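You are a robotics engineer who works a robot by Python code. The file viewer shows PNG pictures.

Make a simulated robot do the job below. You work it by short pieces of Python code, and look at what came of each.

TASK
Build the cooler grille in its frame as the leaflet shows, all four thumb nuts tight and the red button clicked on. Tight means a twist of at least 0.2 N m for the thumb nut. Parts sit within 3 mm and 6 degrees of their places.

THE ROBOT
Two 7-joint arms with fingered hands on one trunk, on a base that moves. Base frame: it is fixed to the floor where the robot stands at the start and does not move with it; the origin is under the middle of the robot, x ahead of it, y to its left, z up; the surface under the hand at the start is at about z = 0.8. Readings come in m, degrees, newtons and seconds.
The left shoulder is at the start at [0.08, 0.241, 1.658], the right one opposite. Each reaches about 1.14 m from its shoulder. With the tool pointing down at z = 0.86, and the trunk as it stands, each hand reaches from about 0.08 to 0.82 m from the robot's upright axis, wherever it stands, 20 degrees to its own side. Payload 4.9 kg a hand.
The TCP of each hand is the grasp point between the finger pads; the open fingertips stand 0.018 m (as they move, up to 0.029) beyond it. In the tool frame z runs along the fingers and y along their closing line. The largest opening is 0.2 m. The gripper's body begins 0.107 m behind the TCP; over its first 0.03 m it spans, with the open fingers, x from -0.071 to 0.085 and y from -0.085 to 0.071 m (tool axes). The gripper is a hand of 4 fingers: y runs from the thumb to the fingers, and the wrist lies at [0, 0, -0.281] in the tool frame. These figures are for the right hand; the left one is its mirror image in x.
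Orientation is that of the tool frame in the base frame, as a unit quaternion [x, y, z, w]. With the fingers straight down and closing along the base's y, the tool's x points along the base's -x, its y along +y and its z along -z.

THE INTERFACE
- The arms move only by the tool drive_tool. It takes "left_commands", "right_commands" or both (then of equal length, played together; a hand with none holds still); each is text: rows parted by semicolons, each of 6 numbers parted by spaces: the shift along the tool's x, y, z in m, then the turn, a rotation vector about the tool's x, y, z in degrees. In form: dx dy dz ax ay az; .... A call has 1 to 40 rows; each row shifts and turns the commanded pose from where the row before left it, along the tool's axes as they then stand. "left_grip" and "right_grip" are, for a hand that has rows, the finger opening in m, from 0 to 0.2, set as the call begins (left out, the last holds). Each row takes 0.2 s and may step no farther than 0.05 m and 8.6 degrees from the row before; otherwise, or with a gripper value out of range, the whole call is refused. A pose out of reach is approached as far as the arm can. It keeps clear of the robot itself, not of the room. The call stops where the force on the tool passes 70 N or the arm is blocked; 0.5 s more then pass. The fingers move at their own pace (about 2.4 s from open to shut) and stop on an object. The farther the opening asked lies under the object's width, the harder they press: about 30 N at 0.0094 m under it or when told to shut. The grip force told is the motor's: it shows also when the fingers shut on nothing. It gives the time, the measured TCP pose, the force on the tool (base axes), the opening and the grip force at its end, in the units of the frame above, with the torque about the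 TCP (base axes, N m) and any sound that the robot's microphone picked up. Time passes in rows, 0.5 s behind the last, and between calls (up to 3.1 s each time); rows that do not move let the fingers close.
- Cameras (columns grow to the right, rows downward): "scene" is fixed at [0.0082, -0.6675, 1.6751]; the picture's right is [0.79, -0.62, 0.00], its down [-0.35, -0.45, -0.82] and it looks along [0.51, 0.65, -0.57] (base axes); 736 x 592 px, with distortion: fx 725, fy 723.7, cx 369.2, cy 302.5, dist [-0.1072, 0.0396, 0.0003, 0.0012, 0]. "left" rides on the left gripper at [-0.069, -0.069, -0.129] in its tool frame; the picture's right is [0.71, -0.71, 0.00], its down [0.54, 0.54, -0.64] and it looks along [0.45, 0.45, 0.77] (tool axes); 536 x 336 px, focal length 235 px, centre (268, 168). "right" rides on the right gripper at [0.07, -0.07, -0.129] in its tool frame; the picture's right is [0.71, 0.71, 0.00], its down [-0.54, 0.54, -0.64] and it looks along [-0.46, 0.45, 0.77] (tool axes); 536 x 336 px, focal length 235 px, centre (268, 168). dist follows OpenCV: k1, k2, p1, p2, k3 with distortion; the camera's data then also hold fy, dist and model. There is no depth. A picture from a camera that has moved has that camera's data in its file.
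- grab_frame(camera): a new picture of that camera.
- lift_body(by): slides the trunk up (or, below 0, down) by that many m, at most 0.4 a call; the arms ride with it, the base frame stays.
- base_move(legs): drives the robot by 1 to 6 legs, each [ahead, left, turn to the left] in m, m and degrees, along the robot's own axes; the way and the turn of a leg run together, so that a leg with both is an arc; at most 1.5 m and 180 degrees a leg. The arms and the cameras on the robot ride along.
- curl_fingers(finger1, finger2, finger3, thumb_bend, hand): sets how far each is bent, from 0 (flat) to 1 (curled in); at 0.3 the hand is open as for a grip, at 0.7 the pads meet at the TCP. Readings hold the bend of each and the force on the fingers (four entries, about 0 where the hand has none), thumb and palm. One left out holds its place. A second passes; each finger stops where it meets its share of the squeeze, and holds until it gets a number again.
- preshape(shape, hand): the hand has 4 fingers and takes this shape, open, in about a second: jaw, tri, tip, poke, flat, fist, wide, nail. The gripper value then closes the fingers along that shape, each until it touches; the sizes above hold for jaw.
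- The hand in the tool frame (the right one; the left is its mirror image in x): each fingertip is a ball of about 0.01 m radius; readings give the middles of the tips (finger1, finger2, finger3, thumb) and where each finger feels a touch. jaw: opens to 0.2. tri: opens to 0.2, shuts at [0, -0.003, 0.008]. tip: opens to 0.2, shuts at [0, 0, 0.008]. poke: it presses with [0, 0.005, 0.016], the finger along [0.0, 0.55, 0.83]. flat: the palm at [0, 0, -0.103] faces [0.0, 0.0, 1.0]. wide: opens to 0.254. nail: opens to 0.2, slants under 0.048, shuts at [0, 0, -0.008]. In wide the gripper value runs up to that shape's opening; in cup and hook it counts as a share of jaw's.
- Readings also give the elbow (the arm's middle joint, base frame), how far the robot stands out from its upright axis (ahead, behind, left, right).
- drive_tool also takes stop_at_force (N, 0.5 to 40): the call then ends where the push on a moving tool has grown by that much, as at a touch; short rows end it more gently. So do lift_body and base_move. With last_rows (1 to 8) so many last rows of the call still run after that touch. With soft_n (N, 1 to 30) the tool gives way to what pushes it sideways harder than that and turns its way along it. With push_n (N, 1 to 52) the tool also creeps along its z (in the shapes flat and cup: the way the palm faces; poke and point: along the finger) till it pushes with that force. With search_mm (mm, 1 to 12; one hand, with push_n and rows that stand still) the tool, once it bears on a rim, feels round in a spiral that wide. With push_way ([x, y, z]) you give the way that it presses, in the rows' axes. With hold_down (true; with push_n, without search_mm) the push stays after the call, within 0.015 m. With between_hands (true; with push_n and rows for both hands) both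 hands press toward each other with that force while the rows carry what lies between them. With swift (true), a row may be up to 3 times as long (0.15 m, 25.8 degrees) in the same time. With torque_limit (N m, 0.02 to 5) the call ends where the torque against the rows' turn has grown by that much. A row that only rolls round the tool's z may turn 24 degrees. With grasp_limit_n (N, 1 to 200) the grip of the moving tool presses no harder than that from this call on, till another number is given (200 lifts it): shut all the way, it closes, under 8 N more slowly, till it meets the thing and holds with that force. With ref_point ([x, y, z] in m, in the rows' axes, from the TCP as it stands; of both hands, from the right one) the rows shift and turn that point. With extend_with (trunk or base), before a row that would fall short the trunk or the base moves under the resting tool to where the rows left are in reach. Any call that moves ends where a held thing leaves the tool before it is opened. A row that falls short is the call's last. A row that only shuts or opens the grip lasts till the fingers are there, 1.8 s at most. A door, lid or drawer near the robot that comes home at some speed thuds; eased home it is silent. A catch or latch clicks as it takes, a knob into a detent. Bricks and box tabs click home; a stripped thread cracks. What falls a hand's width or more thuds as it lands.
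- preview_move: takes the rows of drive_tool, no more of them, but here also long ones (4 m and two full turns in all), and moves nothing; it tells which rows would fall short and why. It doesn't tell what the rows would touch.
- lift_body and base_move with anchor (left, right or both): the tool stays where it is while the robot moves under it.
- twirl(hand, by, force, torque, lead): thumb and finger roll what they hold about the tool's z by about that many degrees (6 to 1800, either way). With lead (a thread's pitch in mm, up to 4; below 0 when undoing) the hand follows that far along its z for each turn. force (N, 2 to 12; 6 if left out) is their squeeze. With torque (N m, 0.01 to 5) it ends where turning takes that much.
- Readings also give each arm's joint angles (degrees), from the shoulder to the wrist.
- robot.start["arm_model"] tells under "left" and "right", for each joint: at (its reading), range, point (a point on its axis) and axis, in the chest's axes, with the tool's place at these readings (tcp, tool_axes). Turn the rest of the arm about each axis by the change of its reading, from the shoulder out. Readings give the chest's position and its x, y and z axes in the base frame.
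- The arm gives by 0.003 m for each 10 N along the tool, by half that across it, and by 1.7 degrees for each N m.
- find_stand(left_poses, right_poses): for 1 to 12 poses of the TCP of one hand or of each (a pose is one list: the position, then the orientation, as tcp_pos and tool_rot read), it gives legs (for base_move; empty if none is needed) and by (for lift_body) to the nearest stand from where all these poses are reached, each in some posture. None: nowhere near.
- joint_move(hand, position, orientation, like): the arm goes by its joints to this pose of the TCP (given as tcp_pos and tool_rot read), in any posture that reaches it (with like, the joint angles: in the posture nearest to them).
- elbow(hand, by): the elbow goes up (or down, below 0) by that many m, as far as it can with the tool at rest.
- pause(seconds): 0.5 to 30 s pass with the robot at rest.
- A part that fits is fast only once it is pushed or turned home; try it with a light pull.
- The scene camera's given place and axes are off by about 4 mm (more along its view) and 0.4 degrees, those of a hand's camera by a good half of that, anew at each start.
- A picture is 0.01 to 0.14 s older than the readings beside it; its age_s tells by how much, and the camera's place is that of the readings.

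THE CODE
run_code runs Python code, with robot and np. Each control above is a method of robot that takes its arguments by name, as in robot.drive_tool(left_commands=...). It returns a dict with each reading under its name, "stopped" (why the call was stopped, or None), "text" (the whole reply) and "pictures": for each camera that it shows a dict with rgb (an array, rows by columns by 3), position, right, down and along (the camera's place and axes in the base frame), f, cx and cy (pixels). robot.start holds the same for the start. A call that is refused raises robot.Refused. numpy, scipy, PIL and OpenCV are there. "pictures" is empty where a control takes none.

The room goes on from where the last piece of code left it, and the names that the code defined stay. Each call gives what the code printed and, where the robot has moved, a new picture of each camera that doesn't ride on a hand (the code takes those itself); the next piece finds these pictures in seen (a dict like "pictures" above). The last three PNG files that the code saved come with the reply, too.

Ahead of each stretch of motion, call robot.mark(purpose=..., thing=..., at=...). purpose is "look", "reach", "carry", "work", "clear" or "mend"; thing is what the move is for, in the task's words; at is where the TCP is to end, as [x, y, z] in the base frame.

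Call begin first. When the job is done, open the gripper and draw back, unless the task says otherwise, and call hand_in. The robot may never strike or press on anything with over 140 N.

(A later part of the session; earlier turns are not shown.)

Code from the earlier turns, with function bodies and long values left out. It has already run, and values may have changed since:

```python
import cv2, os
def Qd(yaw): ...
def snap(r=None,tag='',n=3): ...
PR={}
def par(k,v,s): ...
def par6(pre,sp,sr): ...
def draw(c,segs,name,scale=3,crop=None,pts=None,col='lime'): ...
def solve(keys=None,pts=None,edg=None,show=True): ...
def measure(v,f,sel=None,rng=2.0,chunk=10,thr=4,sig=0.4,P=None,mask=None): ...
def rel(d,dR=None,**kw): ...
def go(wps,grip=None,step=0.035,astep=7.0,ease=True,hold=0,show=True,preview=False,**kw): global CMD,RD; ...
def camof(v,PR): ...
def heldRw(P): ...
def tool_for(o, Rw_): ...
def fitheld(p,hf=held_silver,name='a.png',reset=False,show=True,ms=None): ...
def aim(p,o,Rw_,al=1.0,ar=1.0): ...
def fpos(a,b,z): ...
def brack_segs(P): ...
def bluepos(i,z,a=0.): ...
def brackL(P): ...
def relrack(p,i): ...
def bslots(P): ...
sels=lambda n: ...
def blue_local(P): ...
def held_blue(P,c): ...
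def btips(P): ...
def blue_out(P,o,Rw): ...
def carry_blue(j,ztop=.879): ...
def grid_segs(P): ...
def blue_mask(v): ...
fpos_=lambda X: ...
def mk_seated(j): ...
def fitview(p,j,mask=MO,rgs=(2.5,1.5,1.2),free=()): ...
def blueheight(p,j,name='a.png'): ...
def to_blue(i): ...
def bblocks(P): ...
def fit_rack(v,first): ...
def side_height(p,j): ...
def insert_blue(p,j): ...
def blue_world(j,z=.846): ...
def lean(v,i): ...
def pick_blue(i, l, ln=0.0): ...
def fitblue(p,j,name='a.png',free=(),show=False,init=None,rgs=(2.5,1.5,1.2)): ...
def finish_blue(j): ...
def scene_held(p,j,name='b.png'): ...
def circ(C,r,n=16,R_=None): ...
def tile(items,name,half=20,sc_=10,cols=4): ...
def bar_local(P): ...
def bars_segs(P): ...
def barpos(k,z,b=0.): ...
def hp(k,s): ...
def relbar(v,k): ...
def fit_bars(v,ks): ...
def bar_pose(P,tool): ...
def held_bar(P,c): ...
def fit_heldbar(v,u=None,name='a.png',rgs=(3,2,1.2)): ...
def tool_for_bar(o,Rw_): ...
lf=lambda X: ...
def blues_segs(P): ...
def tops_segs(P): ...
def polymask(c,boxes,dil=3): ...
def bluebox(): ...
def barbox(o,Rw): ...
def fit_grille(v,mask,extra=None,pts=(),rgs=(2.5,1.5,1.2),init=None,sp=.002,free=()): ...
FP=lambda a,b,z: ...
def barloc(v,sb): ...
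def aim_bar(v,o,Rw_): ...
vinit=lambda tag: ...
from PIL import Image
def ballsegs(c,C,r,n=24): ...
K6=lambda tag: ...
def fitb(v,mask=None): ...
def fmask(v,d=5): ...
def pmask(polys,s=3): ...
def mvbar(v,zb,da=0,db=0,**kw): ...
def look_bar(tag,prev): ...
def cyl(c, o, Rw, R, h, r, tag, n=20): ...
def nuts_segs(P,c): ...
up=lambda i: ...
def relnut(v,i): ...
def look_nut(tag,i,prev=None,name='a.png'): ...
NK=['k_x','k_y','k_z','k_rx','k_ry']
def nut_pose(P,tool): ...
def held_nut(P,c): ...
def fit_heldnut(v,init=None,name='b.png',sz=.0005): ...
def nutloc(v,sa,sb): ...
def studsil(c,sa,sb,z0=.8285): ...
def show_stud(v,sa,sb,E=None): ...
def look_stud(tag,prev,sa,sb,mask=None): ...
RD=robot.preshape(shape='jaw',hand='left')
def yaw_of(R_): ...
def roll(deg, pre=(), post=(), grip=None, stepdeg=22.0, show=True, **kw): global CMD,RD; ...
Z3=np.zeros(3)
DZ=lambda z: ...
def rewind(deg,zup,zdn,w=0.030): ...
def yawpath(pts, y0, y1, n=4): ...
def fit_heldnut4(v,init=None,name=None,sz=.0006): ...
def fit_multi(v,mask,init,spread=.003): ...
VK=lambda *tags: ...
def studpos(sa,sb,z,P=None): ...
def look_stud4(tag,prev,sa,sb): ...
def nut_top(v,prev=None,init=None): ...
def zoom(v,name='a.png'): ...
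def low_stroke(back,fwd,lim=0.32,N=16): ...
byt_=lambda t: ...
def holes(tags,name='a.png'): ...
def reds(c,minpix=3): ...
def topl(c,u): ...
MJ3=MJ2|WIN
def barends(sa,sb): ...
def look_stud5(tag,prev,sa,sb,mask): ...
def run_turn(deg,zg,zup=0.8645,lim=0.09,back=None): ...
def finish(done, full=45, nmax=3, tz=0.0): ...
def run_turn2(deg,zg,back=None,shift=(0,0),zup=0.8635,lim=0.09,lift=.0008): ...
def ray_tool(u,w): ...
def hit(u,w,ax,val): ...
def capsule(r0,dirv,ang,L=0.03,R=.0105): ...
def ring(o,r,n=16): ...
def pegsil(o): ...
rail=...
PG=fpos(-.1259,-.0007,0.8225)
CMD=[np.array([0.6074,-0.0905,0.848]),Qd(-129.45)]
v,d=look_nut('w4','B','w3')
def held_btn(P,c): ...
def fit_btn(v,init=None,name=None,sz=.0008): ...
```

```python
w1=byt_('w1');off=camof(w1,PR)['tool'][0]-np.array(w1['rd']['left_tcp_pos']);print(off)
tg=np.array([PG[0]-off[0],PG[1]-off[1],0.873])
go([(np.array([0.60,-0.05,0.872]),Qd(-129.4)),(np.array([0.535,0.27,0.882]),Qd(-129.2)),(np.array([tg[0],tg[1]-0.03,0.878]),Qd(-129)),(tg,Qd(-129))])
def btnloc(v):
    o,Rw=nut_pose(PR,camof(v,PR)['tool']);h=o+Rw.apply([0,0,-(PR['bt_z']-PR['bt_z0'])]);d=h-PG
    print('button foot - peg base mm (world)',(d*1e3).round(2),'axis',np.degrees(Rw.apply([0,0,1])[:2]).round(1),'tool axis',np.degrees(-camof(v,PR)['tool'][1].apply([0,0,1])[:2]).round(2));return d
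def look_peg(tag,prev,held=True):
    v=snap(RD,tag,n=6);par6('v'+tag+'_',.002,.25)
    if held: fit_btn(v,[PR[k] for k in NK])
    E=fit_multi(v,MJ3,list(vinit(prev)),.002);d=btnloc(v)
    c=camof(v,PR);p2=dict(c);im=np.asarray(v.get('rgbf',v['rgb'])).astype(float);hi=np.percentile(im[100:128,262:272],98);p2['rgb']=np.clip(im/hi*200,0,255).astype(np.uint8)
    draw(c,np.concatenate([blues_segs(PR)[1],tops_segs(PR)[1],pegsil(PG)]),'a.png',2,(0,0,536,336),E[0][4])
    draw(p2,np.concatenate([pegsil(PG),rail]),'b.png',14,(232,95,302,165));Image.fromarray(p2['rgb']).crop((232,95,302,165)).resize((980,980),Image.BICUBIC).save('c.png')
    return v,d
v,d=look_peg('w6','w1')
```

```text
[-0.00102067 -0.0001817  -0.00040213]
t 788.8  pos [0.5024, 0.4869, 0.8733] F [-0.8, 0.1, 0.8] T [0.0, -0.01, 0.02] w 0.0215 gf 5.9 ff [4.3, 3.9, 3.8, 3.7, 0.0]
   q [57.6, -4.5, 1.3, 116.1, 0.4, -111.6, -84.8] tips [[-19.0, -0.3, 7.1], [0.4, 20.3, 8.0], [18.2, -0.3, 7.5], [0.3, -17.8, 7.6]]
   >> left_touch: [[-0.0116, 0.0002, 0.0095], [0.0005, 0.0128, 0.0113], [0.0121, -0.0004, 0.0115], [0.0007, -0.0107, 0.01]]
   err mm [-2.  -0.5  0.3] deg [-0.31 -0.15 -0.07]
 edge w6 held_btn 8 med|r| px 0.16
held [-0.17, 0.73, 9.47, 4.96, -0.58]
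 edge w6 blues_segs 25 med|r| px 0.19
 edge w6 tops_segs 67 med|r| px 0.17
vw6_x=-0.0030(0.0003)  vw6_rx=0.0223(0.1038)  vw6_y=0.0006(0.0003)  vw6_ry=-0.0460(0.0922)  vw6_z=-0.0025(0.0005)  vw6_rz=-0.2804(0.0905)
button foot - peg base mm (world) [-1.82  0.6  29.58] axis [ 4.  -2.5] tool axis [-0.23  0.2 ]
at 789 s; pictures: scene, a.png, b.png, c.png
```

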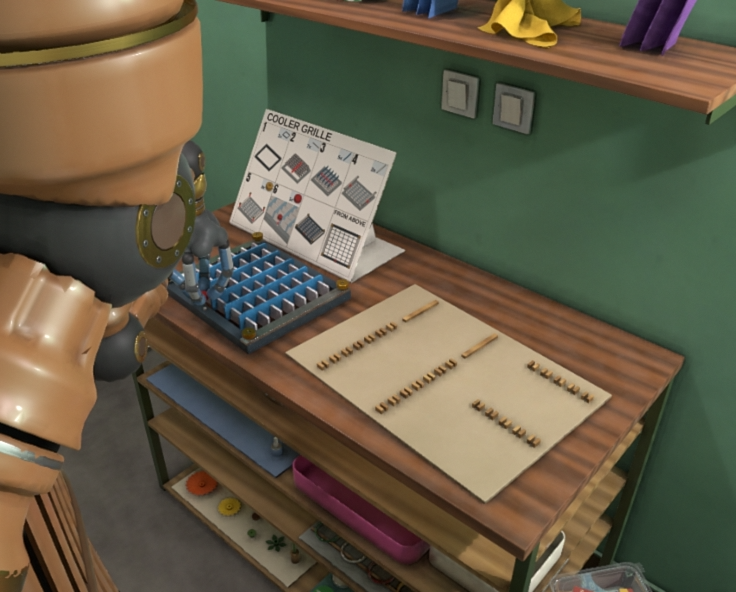

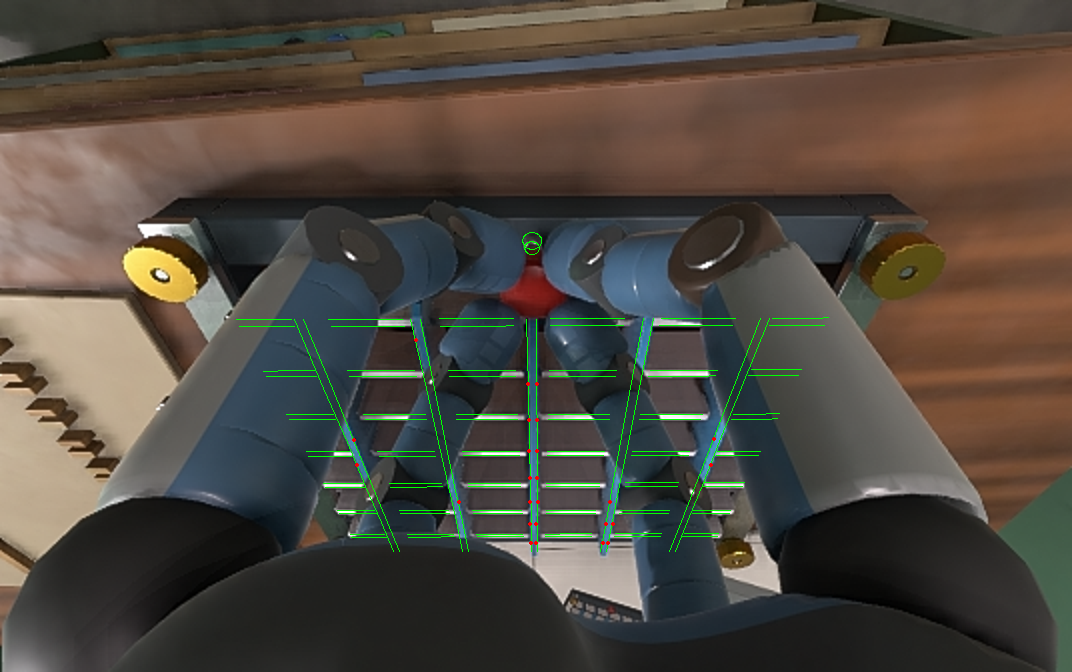

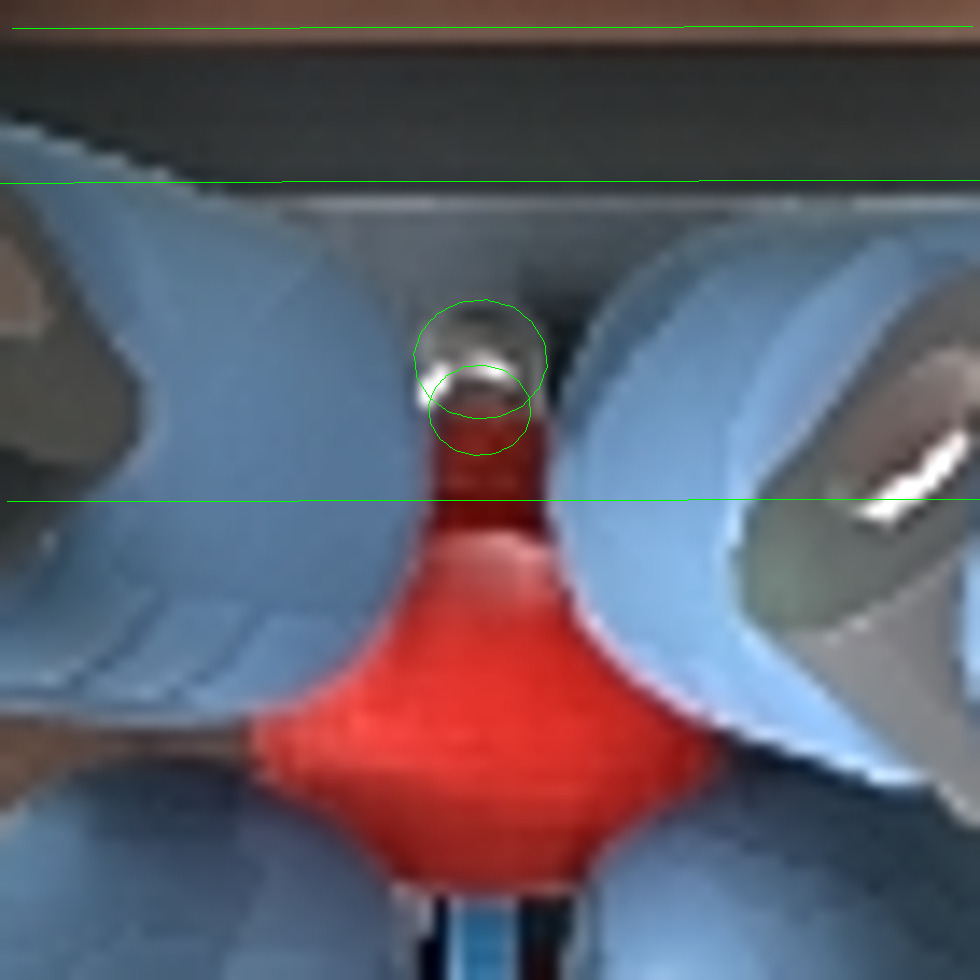

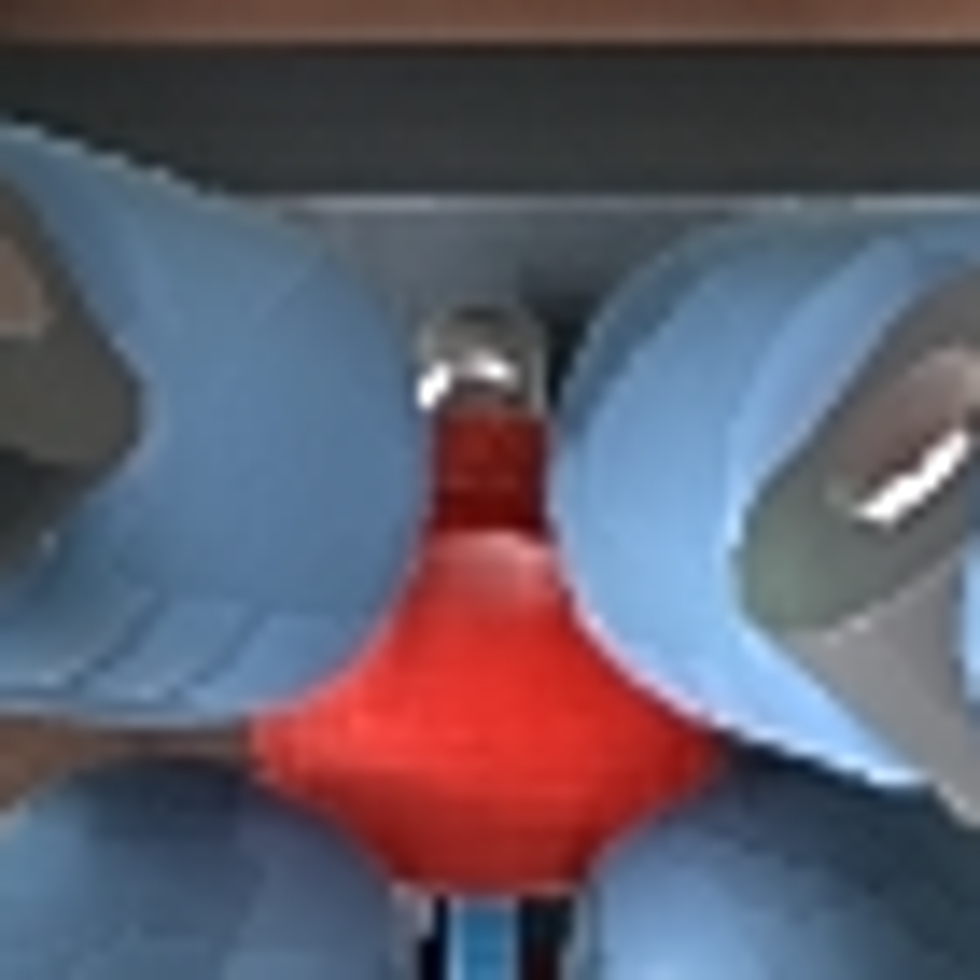

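```python
rel([0.0007,-0.0005,-0.0203],dR=[0,-3.5,0],step=0.007,astep=2)
v,d=look_peg('w7','w6')
```

```text
t 790.8  pos [0.5049, 0.4856, 0.8536] F [0.0, -0.5, 0.8] T [-0.04, 0.03, -0.02] w 0.0219 gf 5.9 ff [4.9, 3.9, 4.8, 3.5, 0.0]
   q [58.0, -6.7, 1.9, 115.3, 2.8, -106.0, -85.2] tips [[-19.0, -0.3, 7.1], [0.4, 19.3, 6.7], [18.2, -0.3, 7.5], [0.3, -17.8, 7.6]]
   >> left_touch: [[-0.0124, 0.0009, 0.0098], [0.0006, 0.0127, 0.01], [0.0117, 0.0004, 0.0102], [0.0015, -0.0115, 0.0096]]
   err mm [-0.2 -1.3  0.9] deg [ 0.29 -0.04 -0.02]
 edge w7 held_btn 8 med|r| px 0.14
held [-0.09, 0.37, 8.97, 4.63, -0.88]
 edge w7 blues_segs 25 med|r| px 0.12
 edge w7 tops_segs 76 med|r| px 0.14
vw7_x=-0.0014(0.0005)  vw7_rx=0.0361(0.0824)  vw7_y=0.0003(0.0002)  vw7_ry=-0.1633(0.0941)  vw7_z=-0.0026(0.0005)  vw7_rz=-0.2916(0.0757)
button foot - peg base mm (world) [ 2.    0.05 10.16] axis [ 0.4 -2.6] tool axis [-3.71 -0.33]
at 791 s; pictures: scene, a.png, b.png, c.png
```

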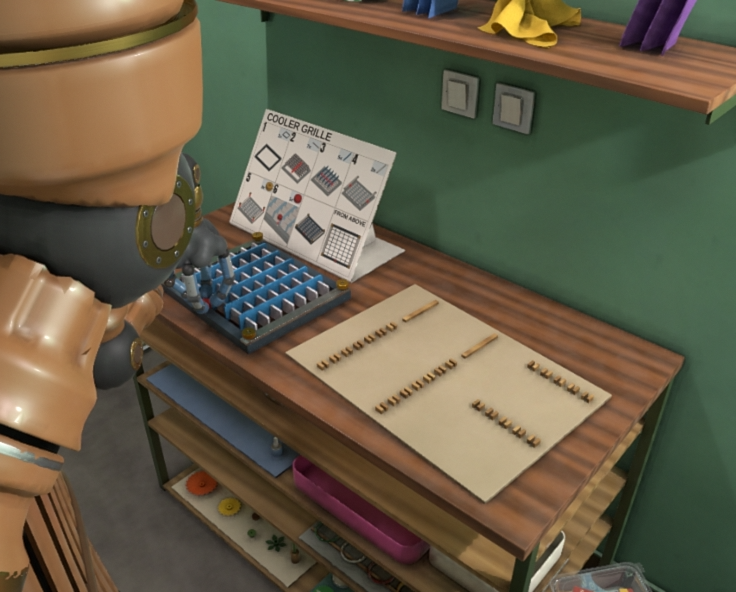

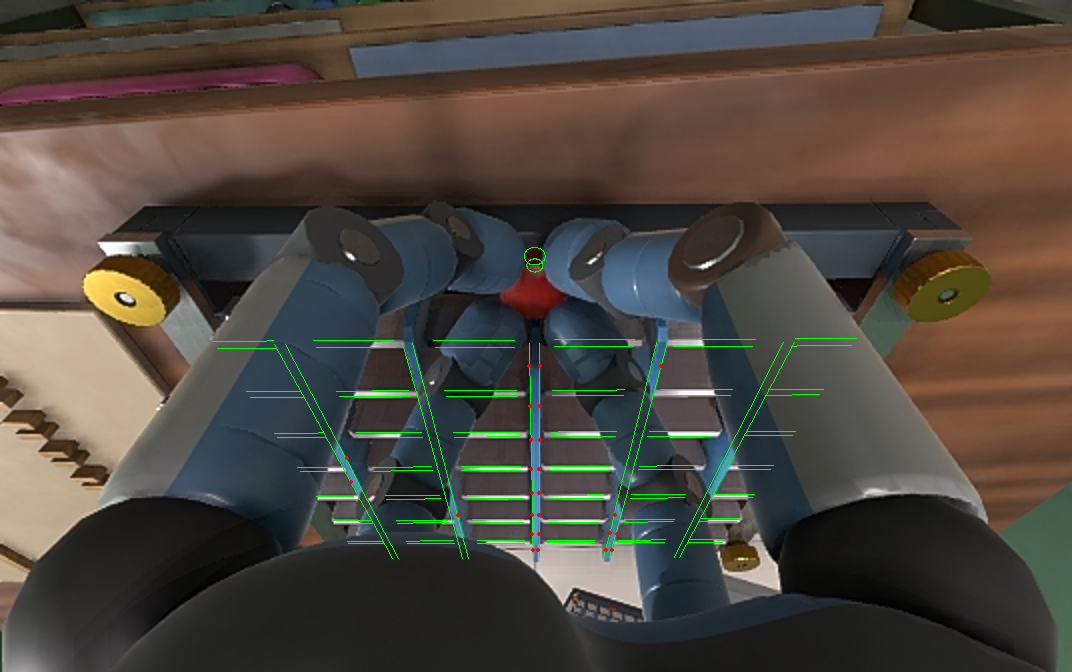

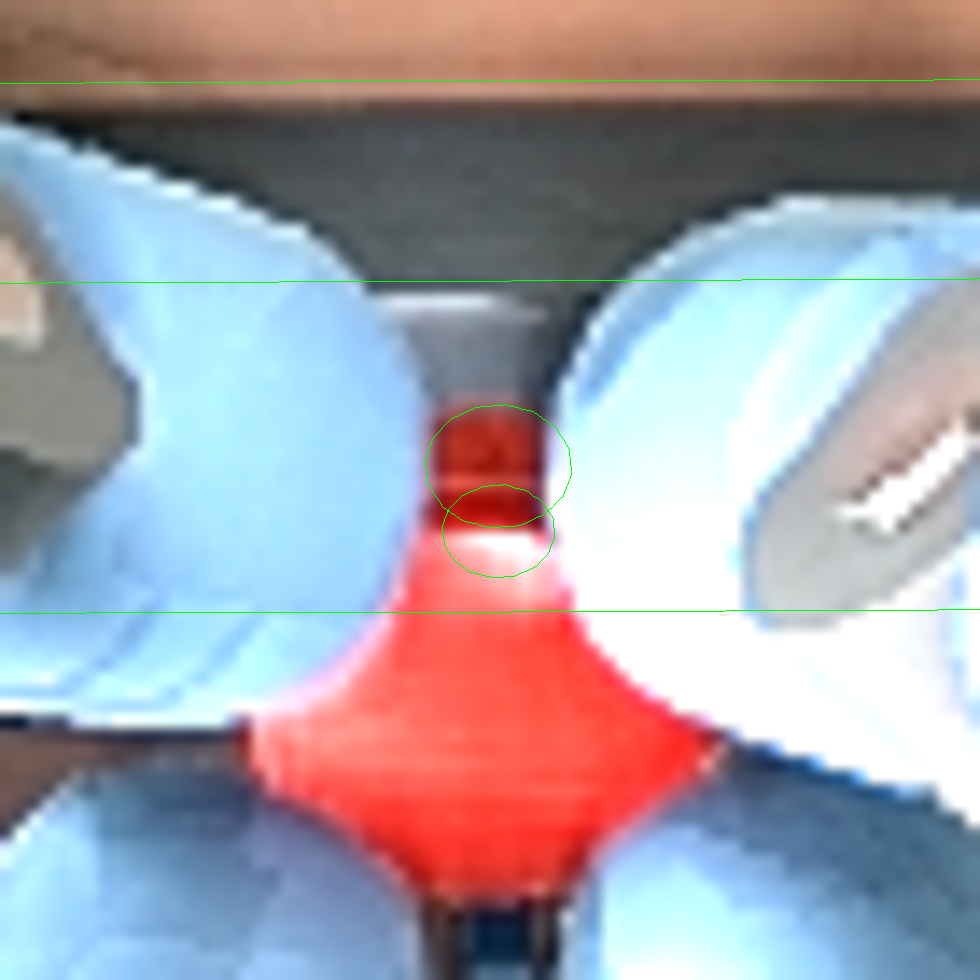

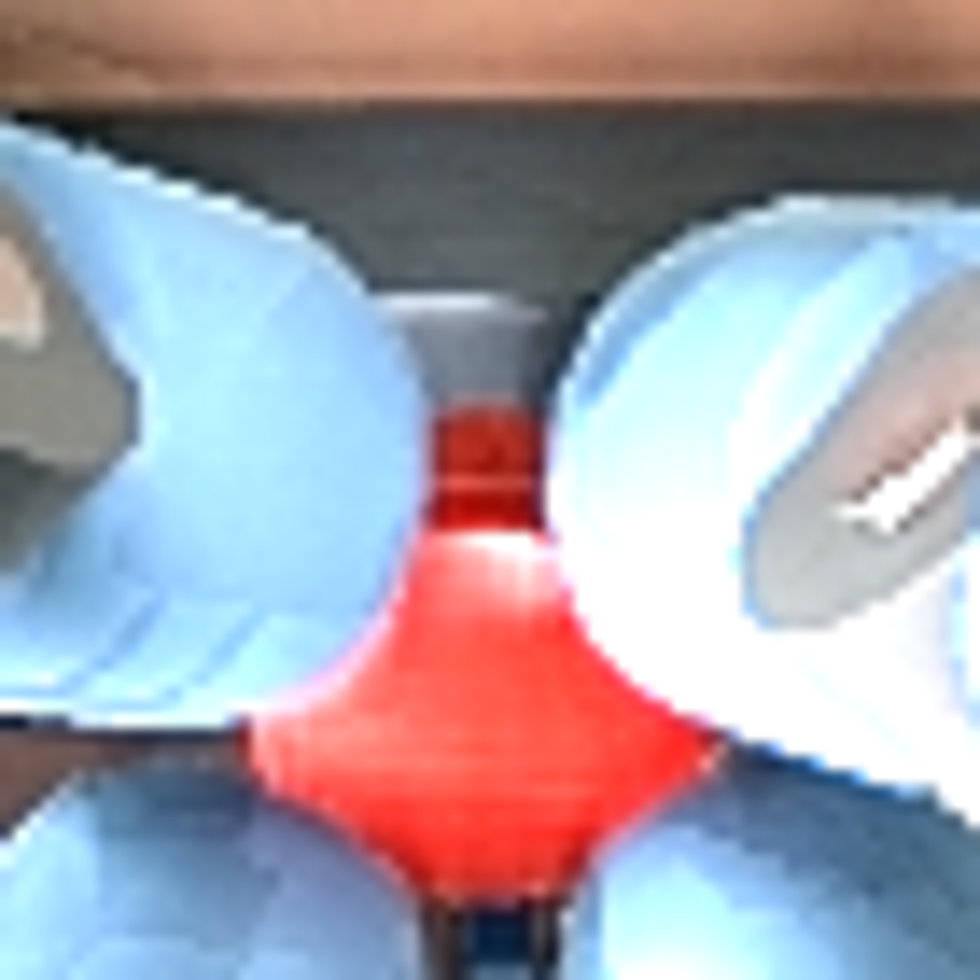

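```python
rel([-0.0020,0.0001,-0.0022],step=0.002,hold=1)
v,d=look_peg('w8','w7')
```

```text
t 791.6  pos [0.5024, 0.4876, 0.8518] F [0.6, 0.4, 0.8] T [-0.04, -0.01, 0.0] w 0.0213 gf 5.6 ff [4.7, 3.7, 4.4, 3.5, 0.1]
   q [58.1, -6.9, 2.1, 115.1, 2.8, -105.6, -85.5] tips [[-19.0, -0.3, 7.1], [-0.3, 19.9, 7.9], [18.2, -0.3, 7.5], [0.3, -17.8, 7.6]]
   >> left_touch: [[-0.0119, -0.0001, 0.0103], [-0.0013, 0.0119, 0.0112], [0.0123, -0.0004, 0.0108], [0.0006, -0.0113, 0.0102]]
   err mm [-0.7  0.6  1.3] deg [ 0.29 -0.04 -0.02]
 edge w8 held_btn 8 med|r| px 0.26
held [-0.7, 0.69, 9.02, 6.44, -0.16]
 edge w8 blues_segs 23 med|r| px 0.18
 edge w8 tops_segs 78 med|r| px 0.21
vw8_x=-0.0018(0.0005)  vw8_rx=-0.0864(0.0816)  vw8_y=-0.0005(0.0002)  vw8_ry=-0.2674(0.1024)  vw8_z=-0.0030(0.0005)  vw8_rz=-0.2500(0.0817)
button foot - peg base mm (world) [-0.38  0.27  7.82] axis [ 1.3 -4.2] tool axis [-3.81 -0.21]
at 792 s; pictures: scene, a.png, b.png, c.png
```

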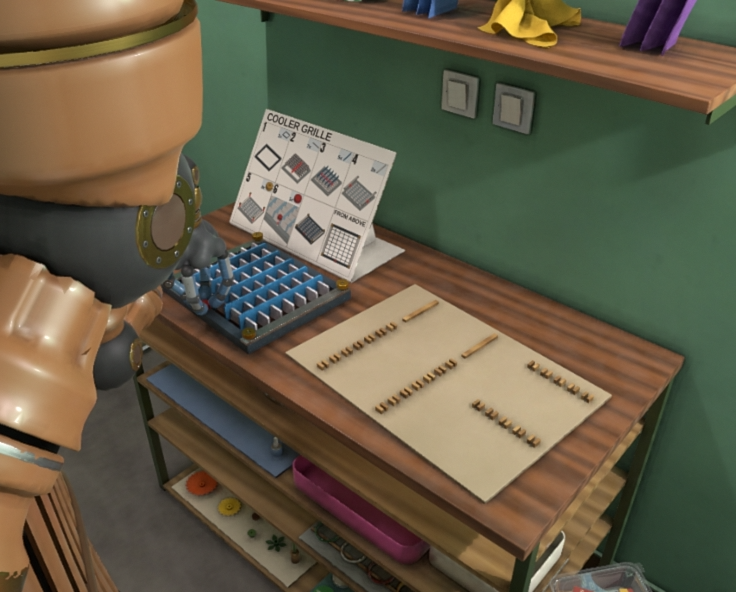

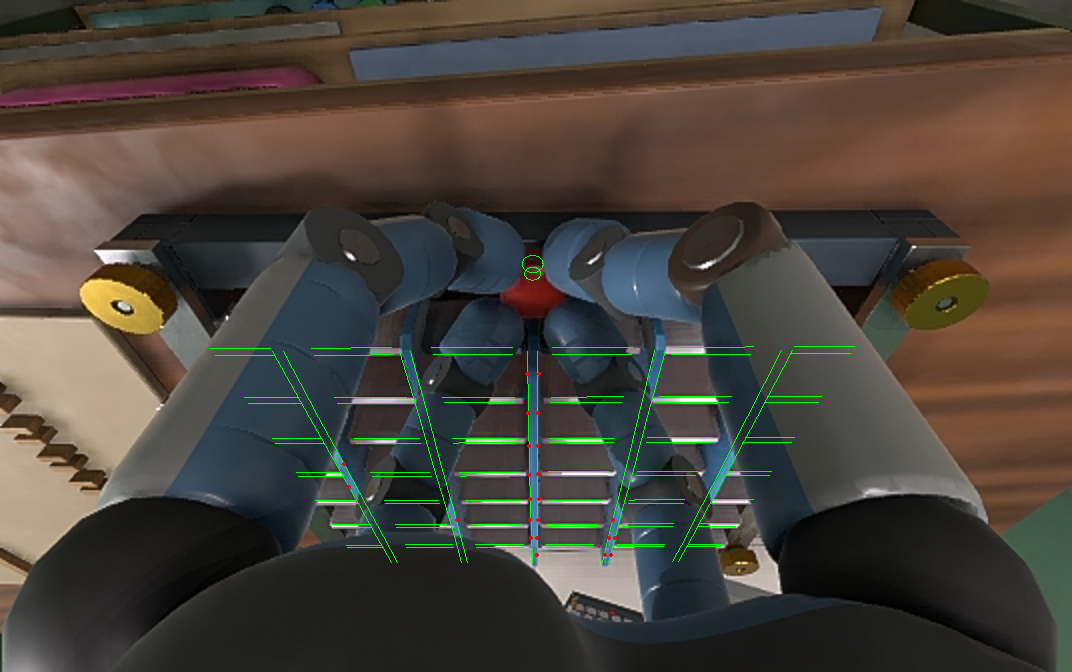

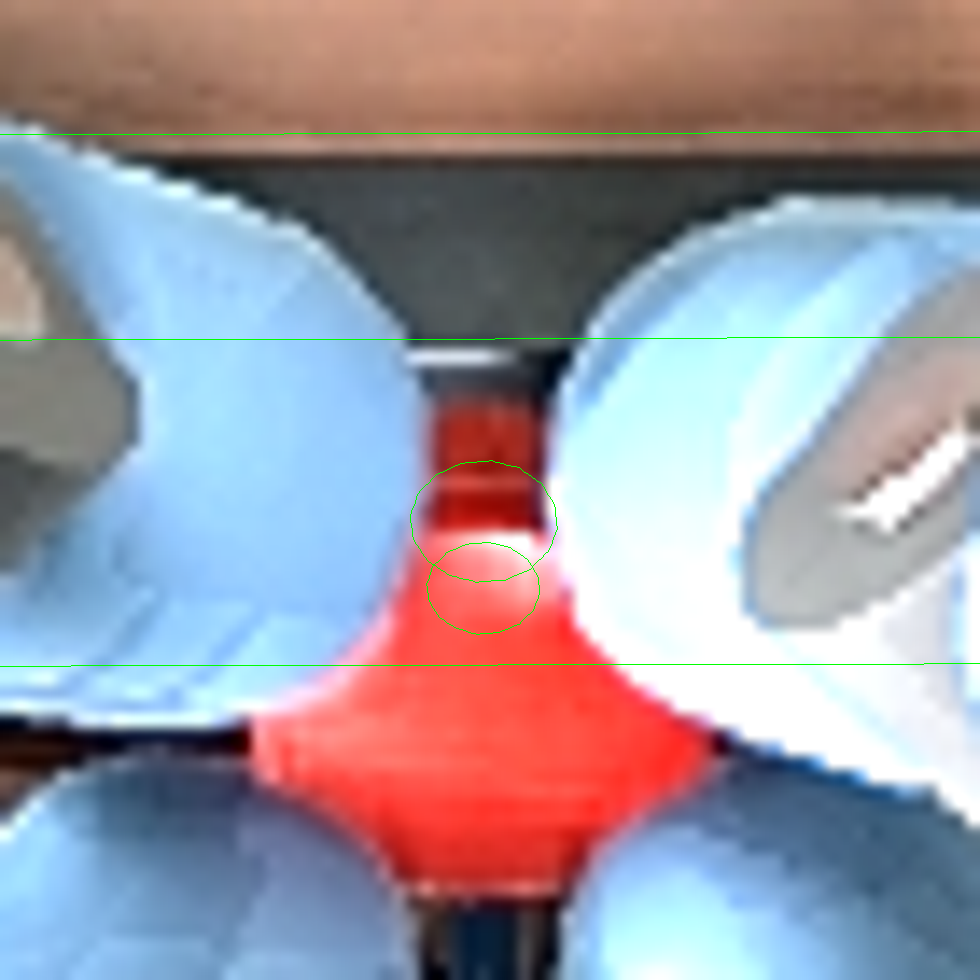

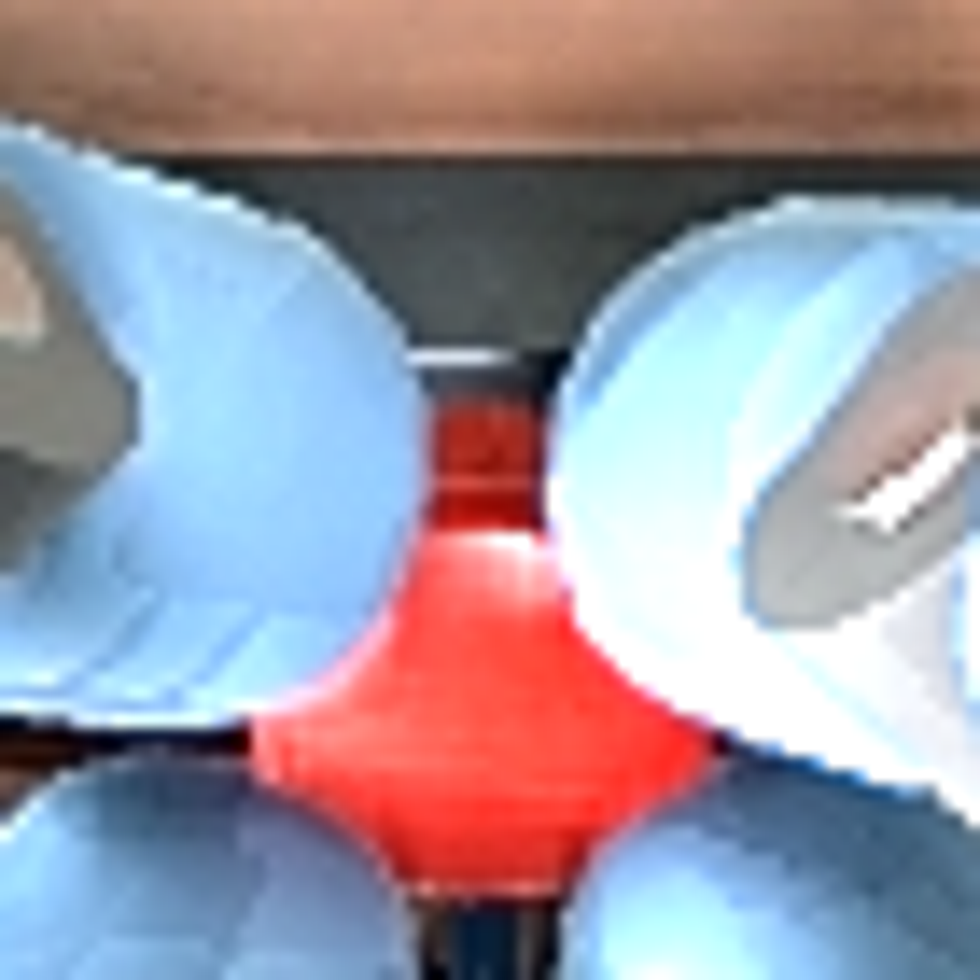

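```python
robot.mark(purpose='work',thing='red button',at=[0.5025,0.487,0.844])
rel([0,0,-0.0075],step=0.001,ease=False,stop_at_force=5)
print(CMD[0])
v,d=look_peg('w9','w8')
```

```text
t 793.4  pos [0.5028, 0.4877, 0.8442] F [-1.1, 0.1, 3.2] T [-0.03, -0.04, 0.0] w 0.0213 gf 6.3 ff [5.2, 4.7, 5.2, 4.1, 0.0]
   q [58.0, -7.0, 2.2, 114.3, 2.9, -104.8, -85.6] tips [[-18.8, 0.0, 7.5], [0.1, 19.0, 6.8], [19.4, 0.4, 7.1], [0.3, -17.8, 7.6]]
   >> left_touch: [[-0.0122, -0.0005, 0.0093], [-0.0008, 0.0127, 0.0107], [0.0125, 0.0002, 0.01], [0.001, -0.0106, 0.0102]]
   err mm [-0.3  0.7  1.2] deg [ 0.29 -0.04 -0.02]
[0.50310821 0.48697425 0.843     ]
 edge w9 held_btn 9 med|r| px 0.29
held [-0.9, 0.87, 9.02, 8.49, 1.27]
 edge w9 blues_segs 20 med|r| px 0.15
 edge w9 tops_segs 74 med|r| px 0.16
vw9_x=-0.0009(0.0004)  vw9_rx=-0.0746(0.0804)  vw9_y=-0.0006(0.0002)  vw9_ry=-0.2964(0.0894)  vw9_z=-0.0020(0.0004)  vw9_rz=-0.2786(0.0851)
button foot - peg base mm (world) [0.18 0.75 1.51] axis [ 2.  -6.5] tool axis [-3.82 -0.2 ]
at 793 s; pictures: scene, a.png, b.png, c.png
```

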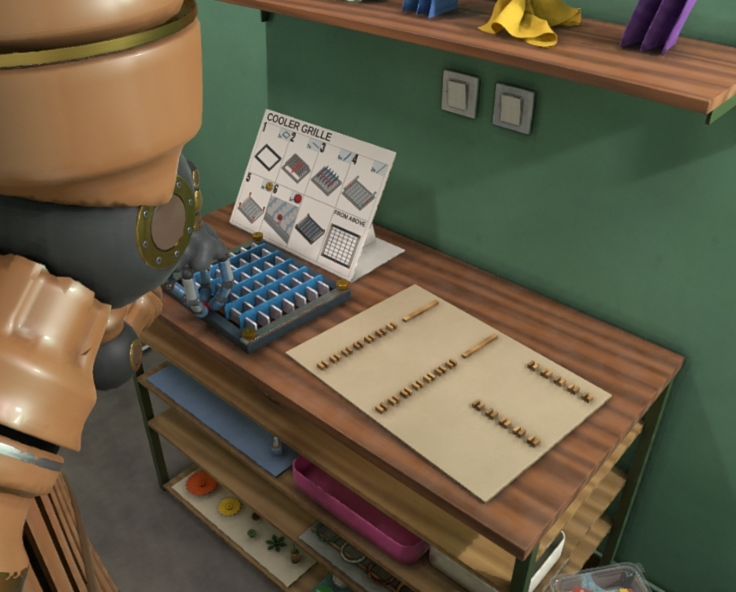

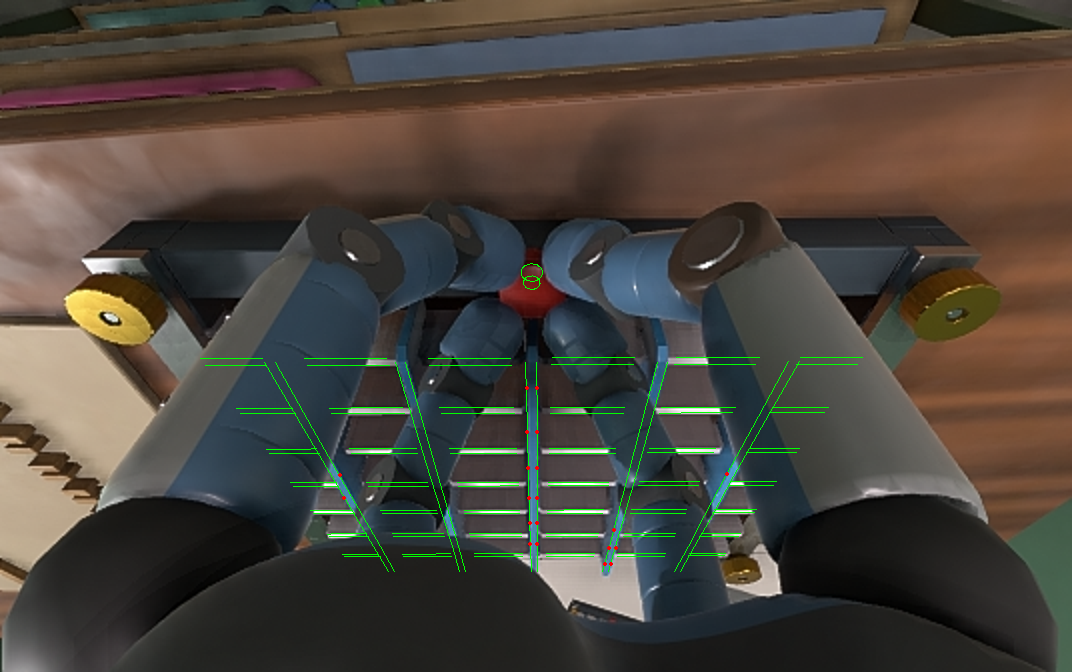

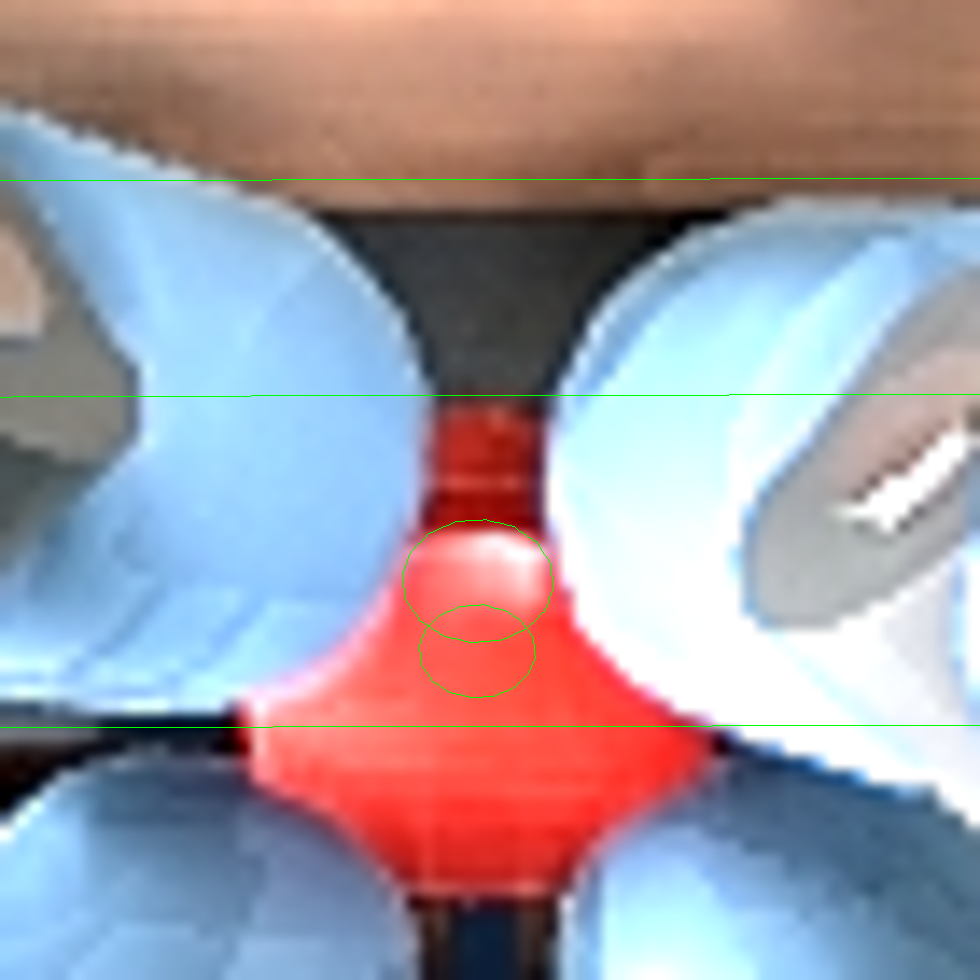

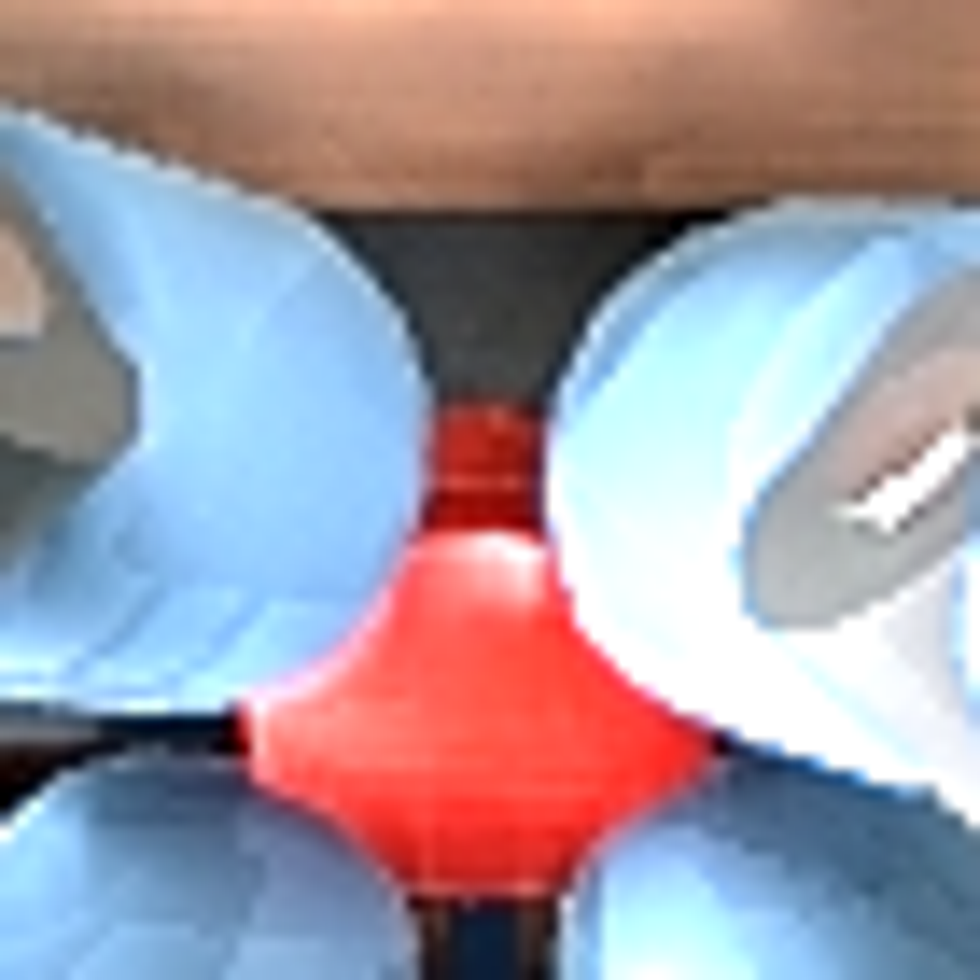

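```python
rel([0,0,-0.006],step=0.0006,ease=False,grip=0.010,grasp_limit_n=10,stop_at_force=14)
print(CMD[0])
v=snap(RD,'w10',n=6);zoom(v,'a.png')
```

```text
t 796.0  pos [0.5037, 0.4868, 0.844] F [0.2, -0.8, 12.7] T [-0.09, -0.06, 0.01] w 0.0218 gf 9.7 ff [8.6, 11.4, 7.6, 8.4, 0.1]
   q [58.0, -7.1, 2.3, 114.1, 3.0, -104.3, -85.6] tips [[-19.2, -1.0, 6.5], [0.1, 19.0, 6.8], [17.8, -0.6, 7.0], [0.3, -17.8, 7.6]]
   >> left_touch: [[-0.0126, 0.0001, 0.0096], [-0.0014, 0.0125, 0.01], [0.0125, 0.0003, 0.0106], [0.0002, -0.011, 0.0086]]
   >> heard: snap
   err mm [ 0.6 -0.2  7. ] deg [ 0.39 -0.25 -0.01]
[0.50310821 0.48697425 0.837     ]
at 796 s; pictures: scene, a.png
```

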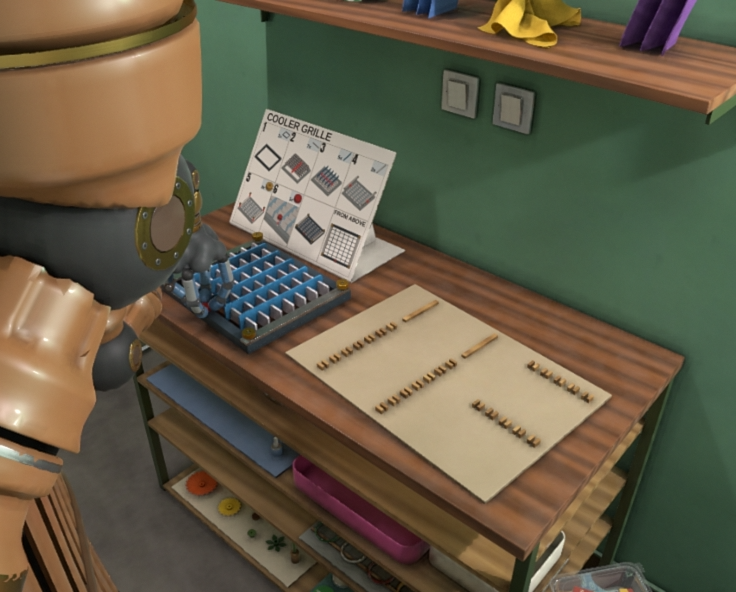

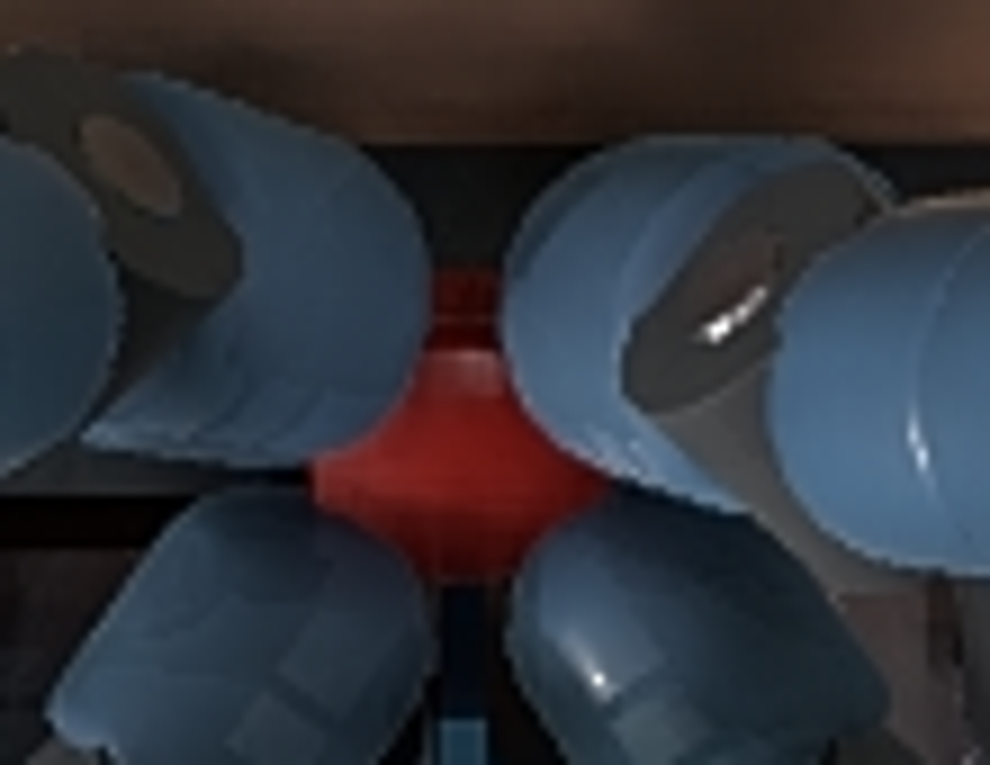

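```python
go([(CMD[0]+[0.0003,0,0.0070],CMD[1]),(CMD[0]+[0.0003,0,0.0092],CMD[1])],step=0.002,ease=False,hold=3)
v=snap(RD,'w11',n=6);zoom(v,'a.png')
```

```text
t 798.1  pos [0.5029, 0.4853, 0.8475] F [-1.7, -0.9, 3.7] T [0.0, 0.02, 0.03] w 0.019 gf 9.6 ff [6.1, 3.0, 4.2, 1.6, 0.0]
   q [57.8, -6.9, 2.4, 114.7, 2.8, -105.3, -85.4] tips [[-14.6, -1.2, 5.0], [-1.4, 15.3, 5.3], [15.5, -0.6, 5.9], [-0.1, -13.5, 5.4]]
   >> left_touch: [[-0.0123, -0.0008, 0.0146], [-0.0008, 0.0114, 0.0159], [0.0117, 0.0016, 0.016], [0.0002, -0.0103, 0.0122]]
   err mm [-0.5 -1.7  1.3] deg [ 0.14  0.01 -0.02]
at 798 s; pictures: scene, a.png
```

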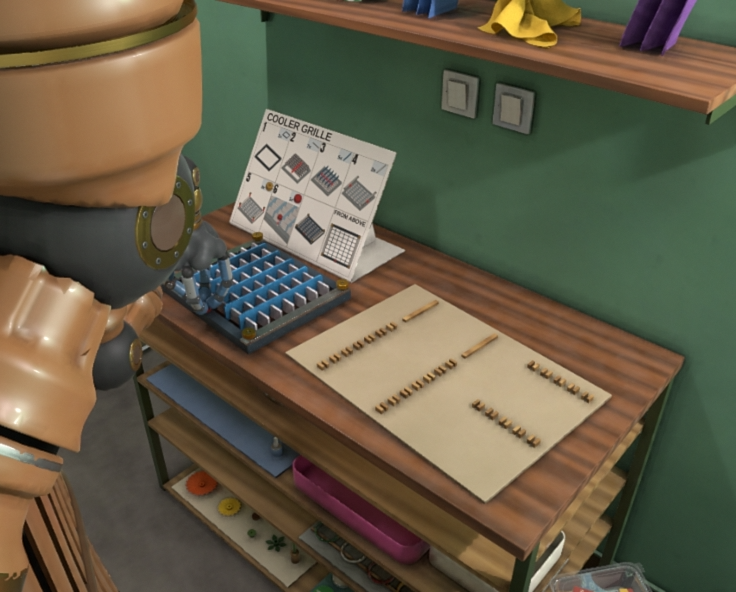

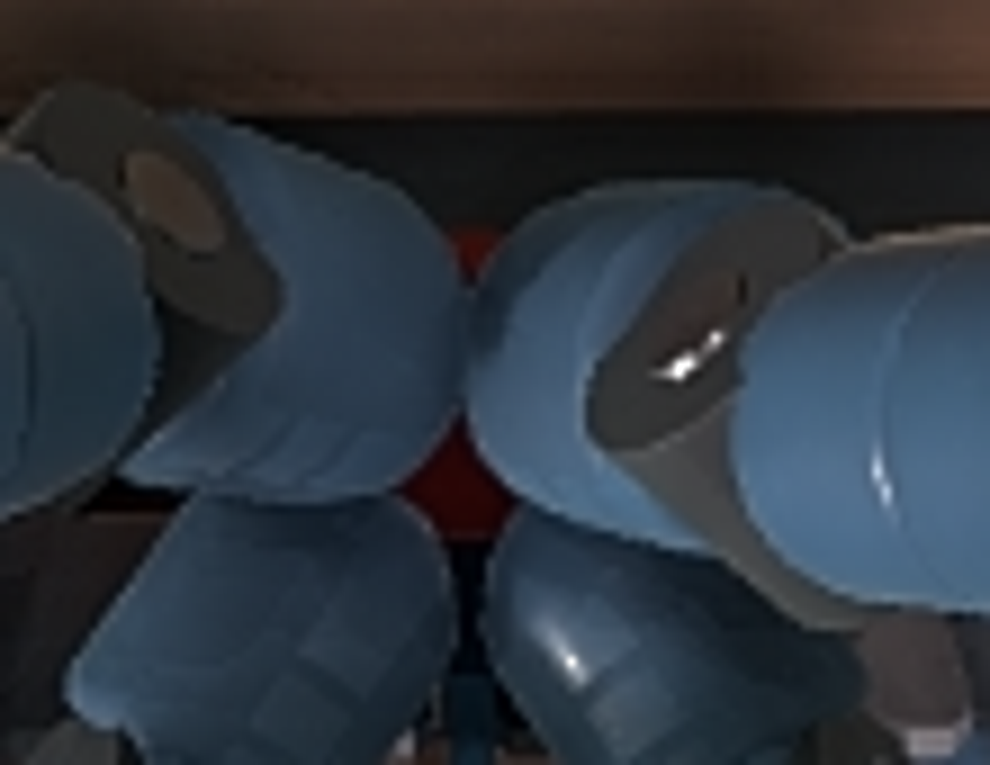

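```python
roll(0,pre=[Z3,Z3,np.array([-.0003,.0005,-.0016]),DZ(-.0016),Z3],grip=0.0255,grasp_limit_n=200)
rel([0,0,0],grip=0.012,hold=4,grasp_limit_n=5)
va=snap(RD,'w12',n=4)
rel([0,0,0.0026],step=0.0013,ease=False,hold=3)
vb=snap(RD,'w13',n=4)
I=Image.new('RGB',(1500,750))
for i,p in enumerate((va,vb)): I.paste(Image.fromarray(np.clip(np.asarray(p.get('rgbf',p['rgb']))*1.6,0,255).astype(np.uint8)).crop((230,100,305,175)).resize((745,745),Image.BICUBIC),(752*i,0))
I.save('a.png')
```

```text
t 800.0  pos [0.5016, 0.4876, 0.8442] F [-0.6, -0.6, 0.5] T [0.01, 0.0, -0.02] w 0.0255 gf 0.0 ff [0.1, 0.1, 0.2, 0.0, 0.0]
   q [57.8, -7.0, 2.5, 114.2, 2.9, -104.7, -85.5] tips [[-22.4, -0.2, 8.1], [-0.4, 23.1, 8.3], [21.9, 0.3, 8.5], [0.8, -22.1, 8.4]]
   yaw -129.0 allow [90.0, -260.0]
t 801.6  pos [0.5019, 0.4874, 0.8443] F [1.1, -1.3, 0.1] T [0.01, -0.01, 0.03] w 0.0217 gf 3.9 ff [2.9, 3.9, 1.8, 2.2, 0.0]
   q [57.8, -7.0, 2.5, 114.2, 2.9, -104.7, -85.5] tips [[-19.7, 0.6, 8.9], [0.7, 19.8, 7.8], [19.1, -0.5, 6.7], [0.3, -19.2, 7.4]]
   >> left_touch: [[-0.0122, 0.0, 0.01], [-0.001, 0.0127, 0.0112], [0.0109, 0.0007, 0.0114], [0.0003, -0.0111, 0.0108]]
   err mm [-1.2 -0.1  1.3] deg [ 0.14  0.01 -0.02]
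t 803.3  pos [0.5022, 0.4889, 0.8481] F [-0.1, -1.4, 3.1] T [-0.04, -0.01, -0.02] w 0.0202 gf 4.9 ff [2.4, 2.8, 1.1, 1.1, 0.0]
   q [57.7, -6.9, 2.5, 114.6, 2.9, -105.1, -85.5] tips [[-17.2, -0.3, 5.9], [-1.1, 17.1, 6.7], [16.4, 0.6, 5.8], [0.6, -17.3, 5.8]]
   >> left_touch: [[-0.0122, -0.0006, 0.0129], [-0.0016, 0.013, 0.0144], [0.0112, 0.0001, 0.0139], [0.0002, -0.0114, 0.0131]]
   err mm [-0.9  1.4  2.5] deg [ 0.14  0.01 -0.02]
at 803 s; pictures: scene, a.png
```

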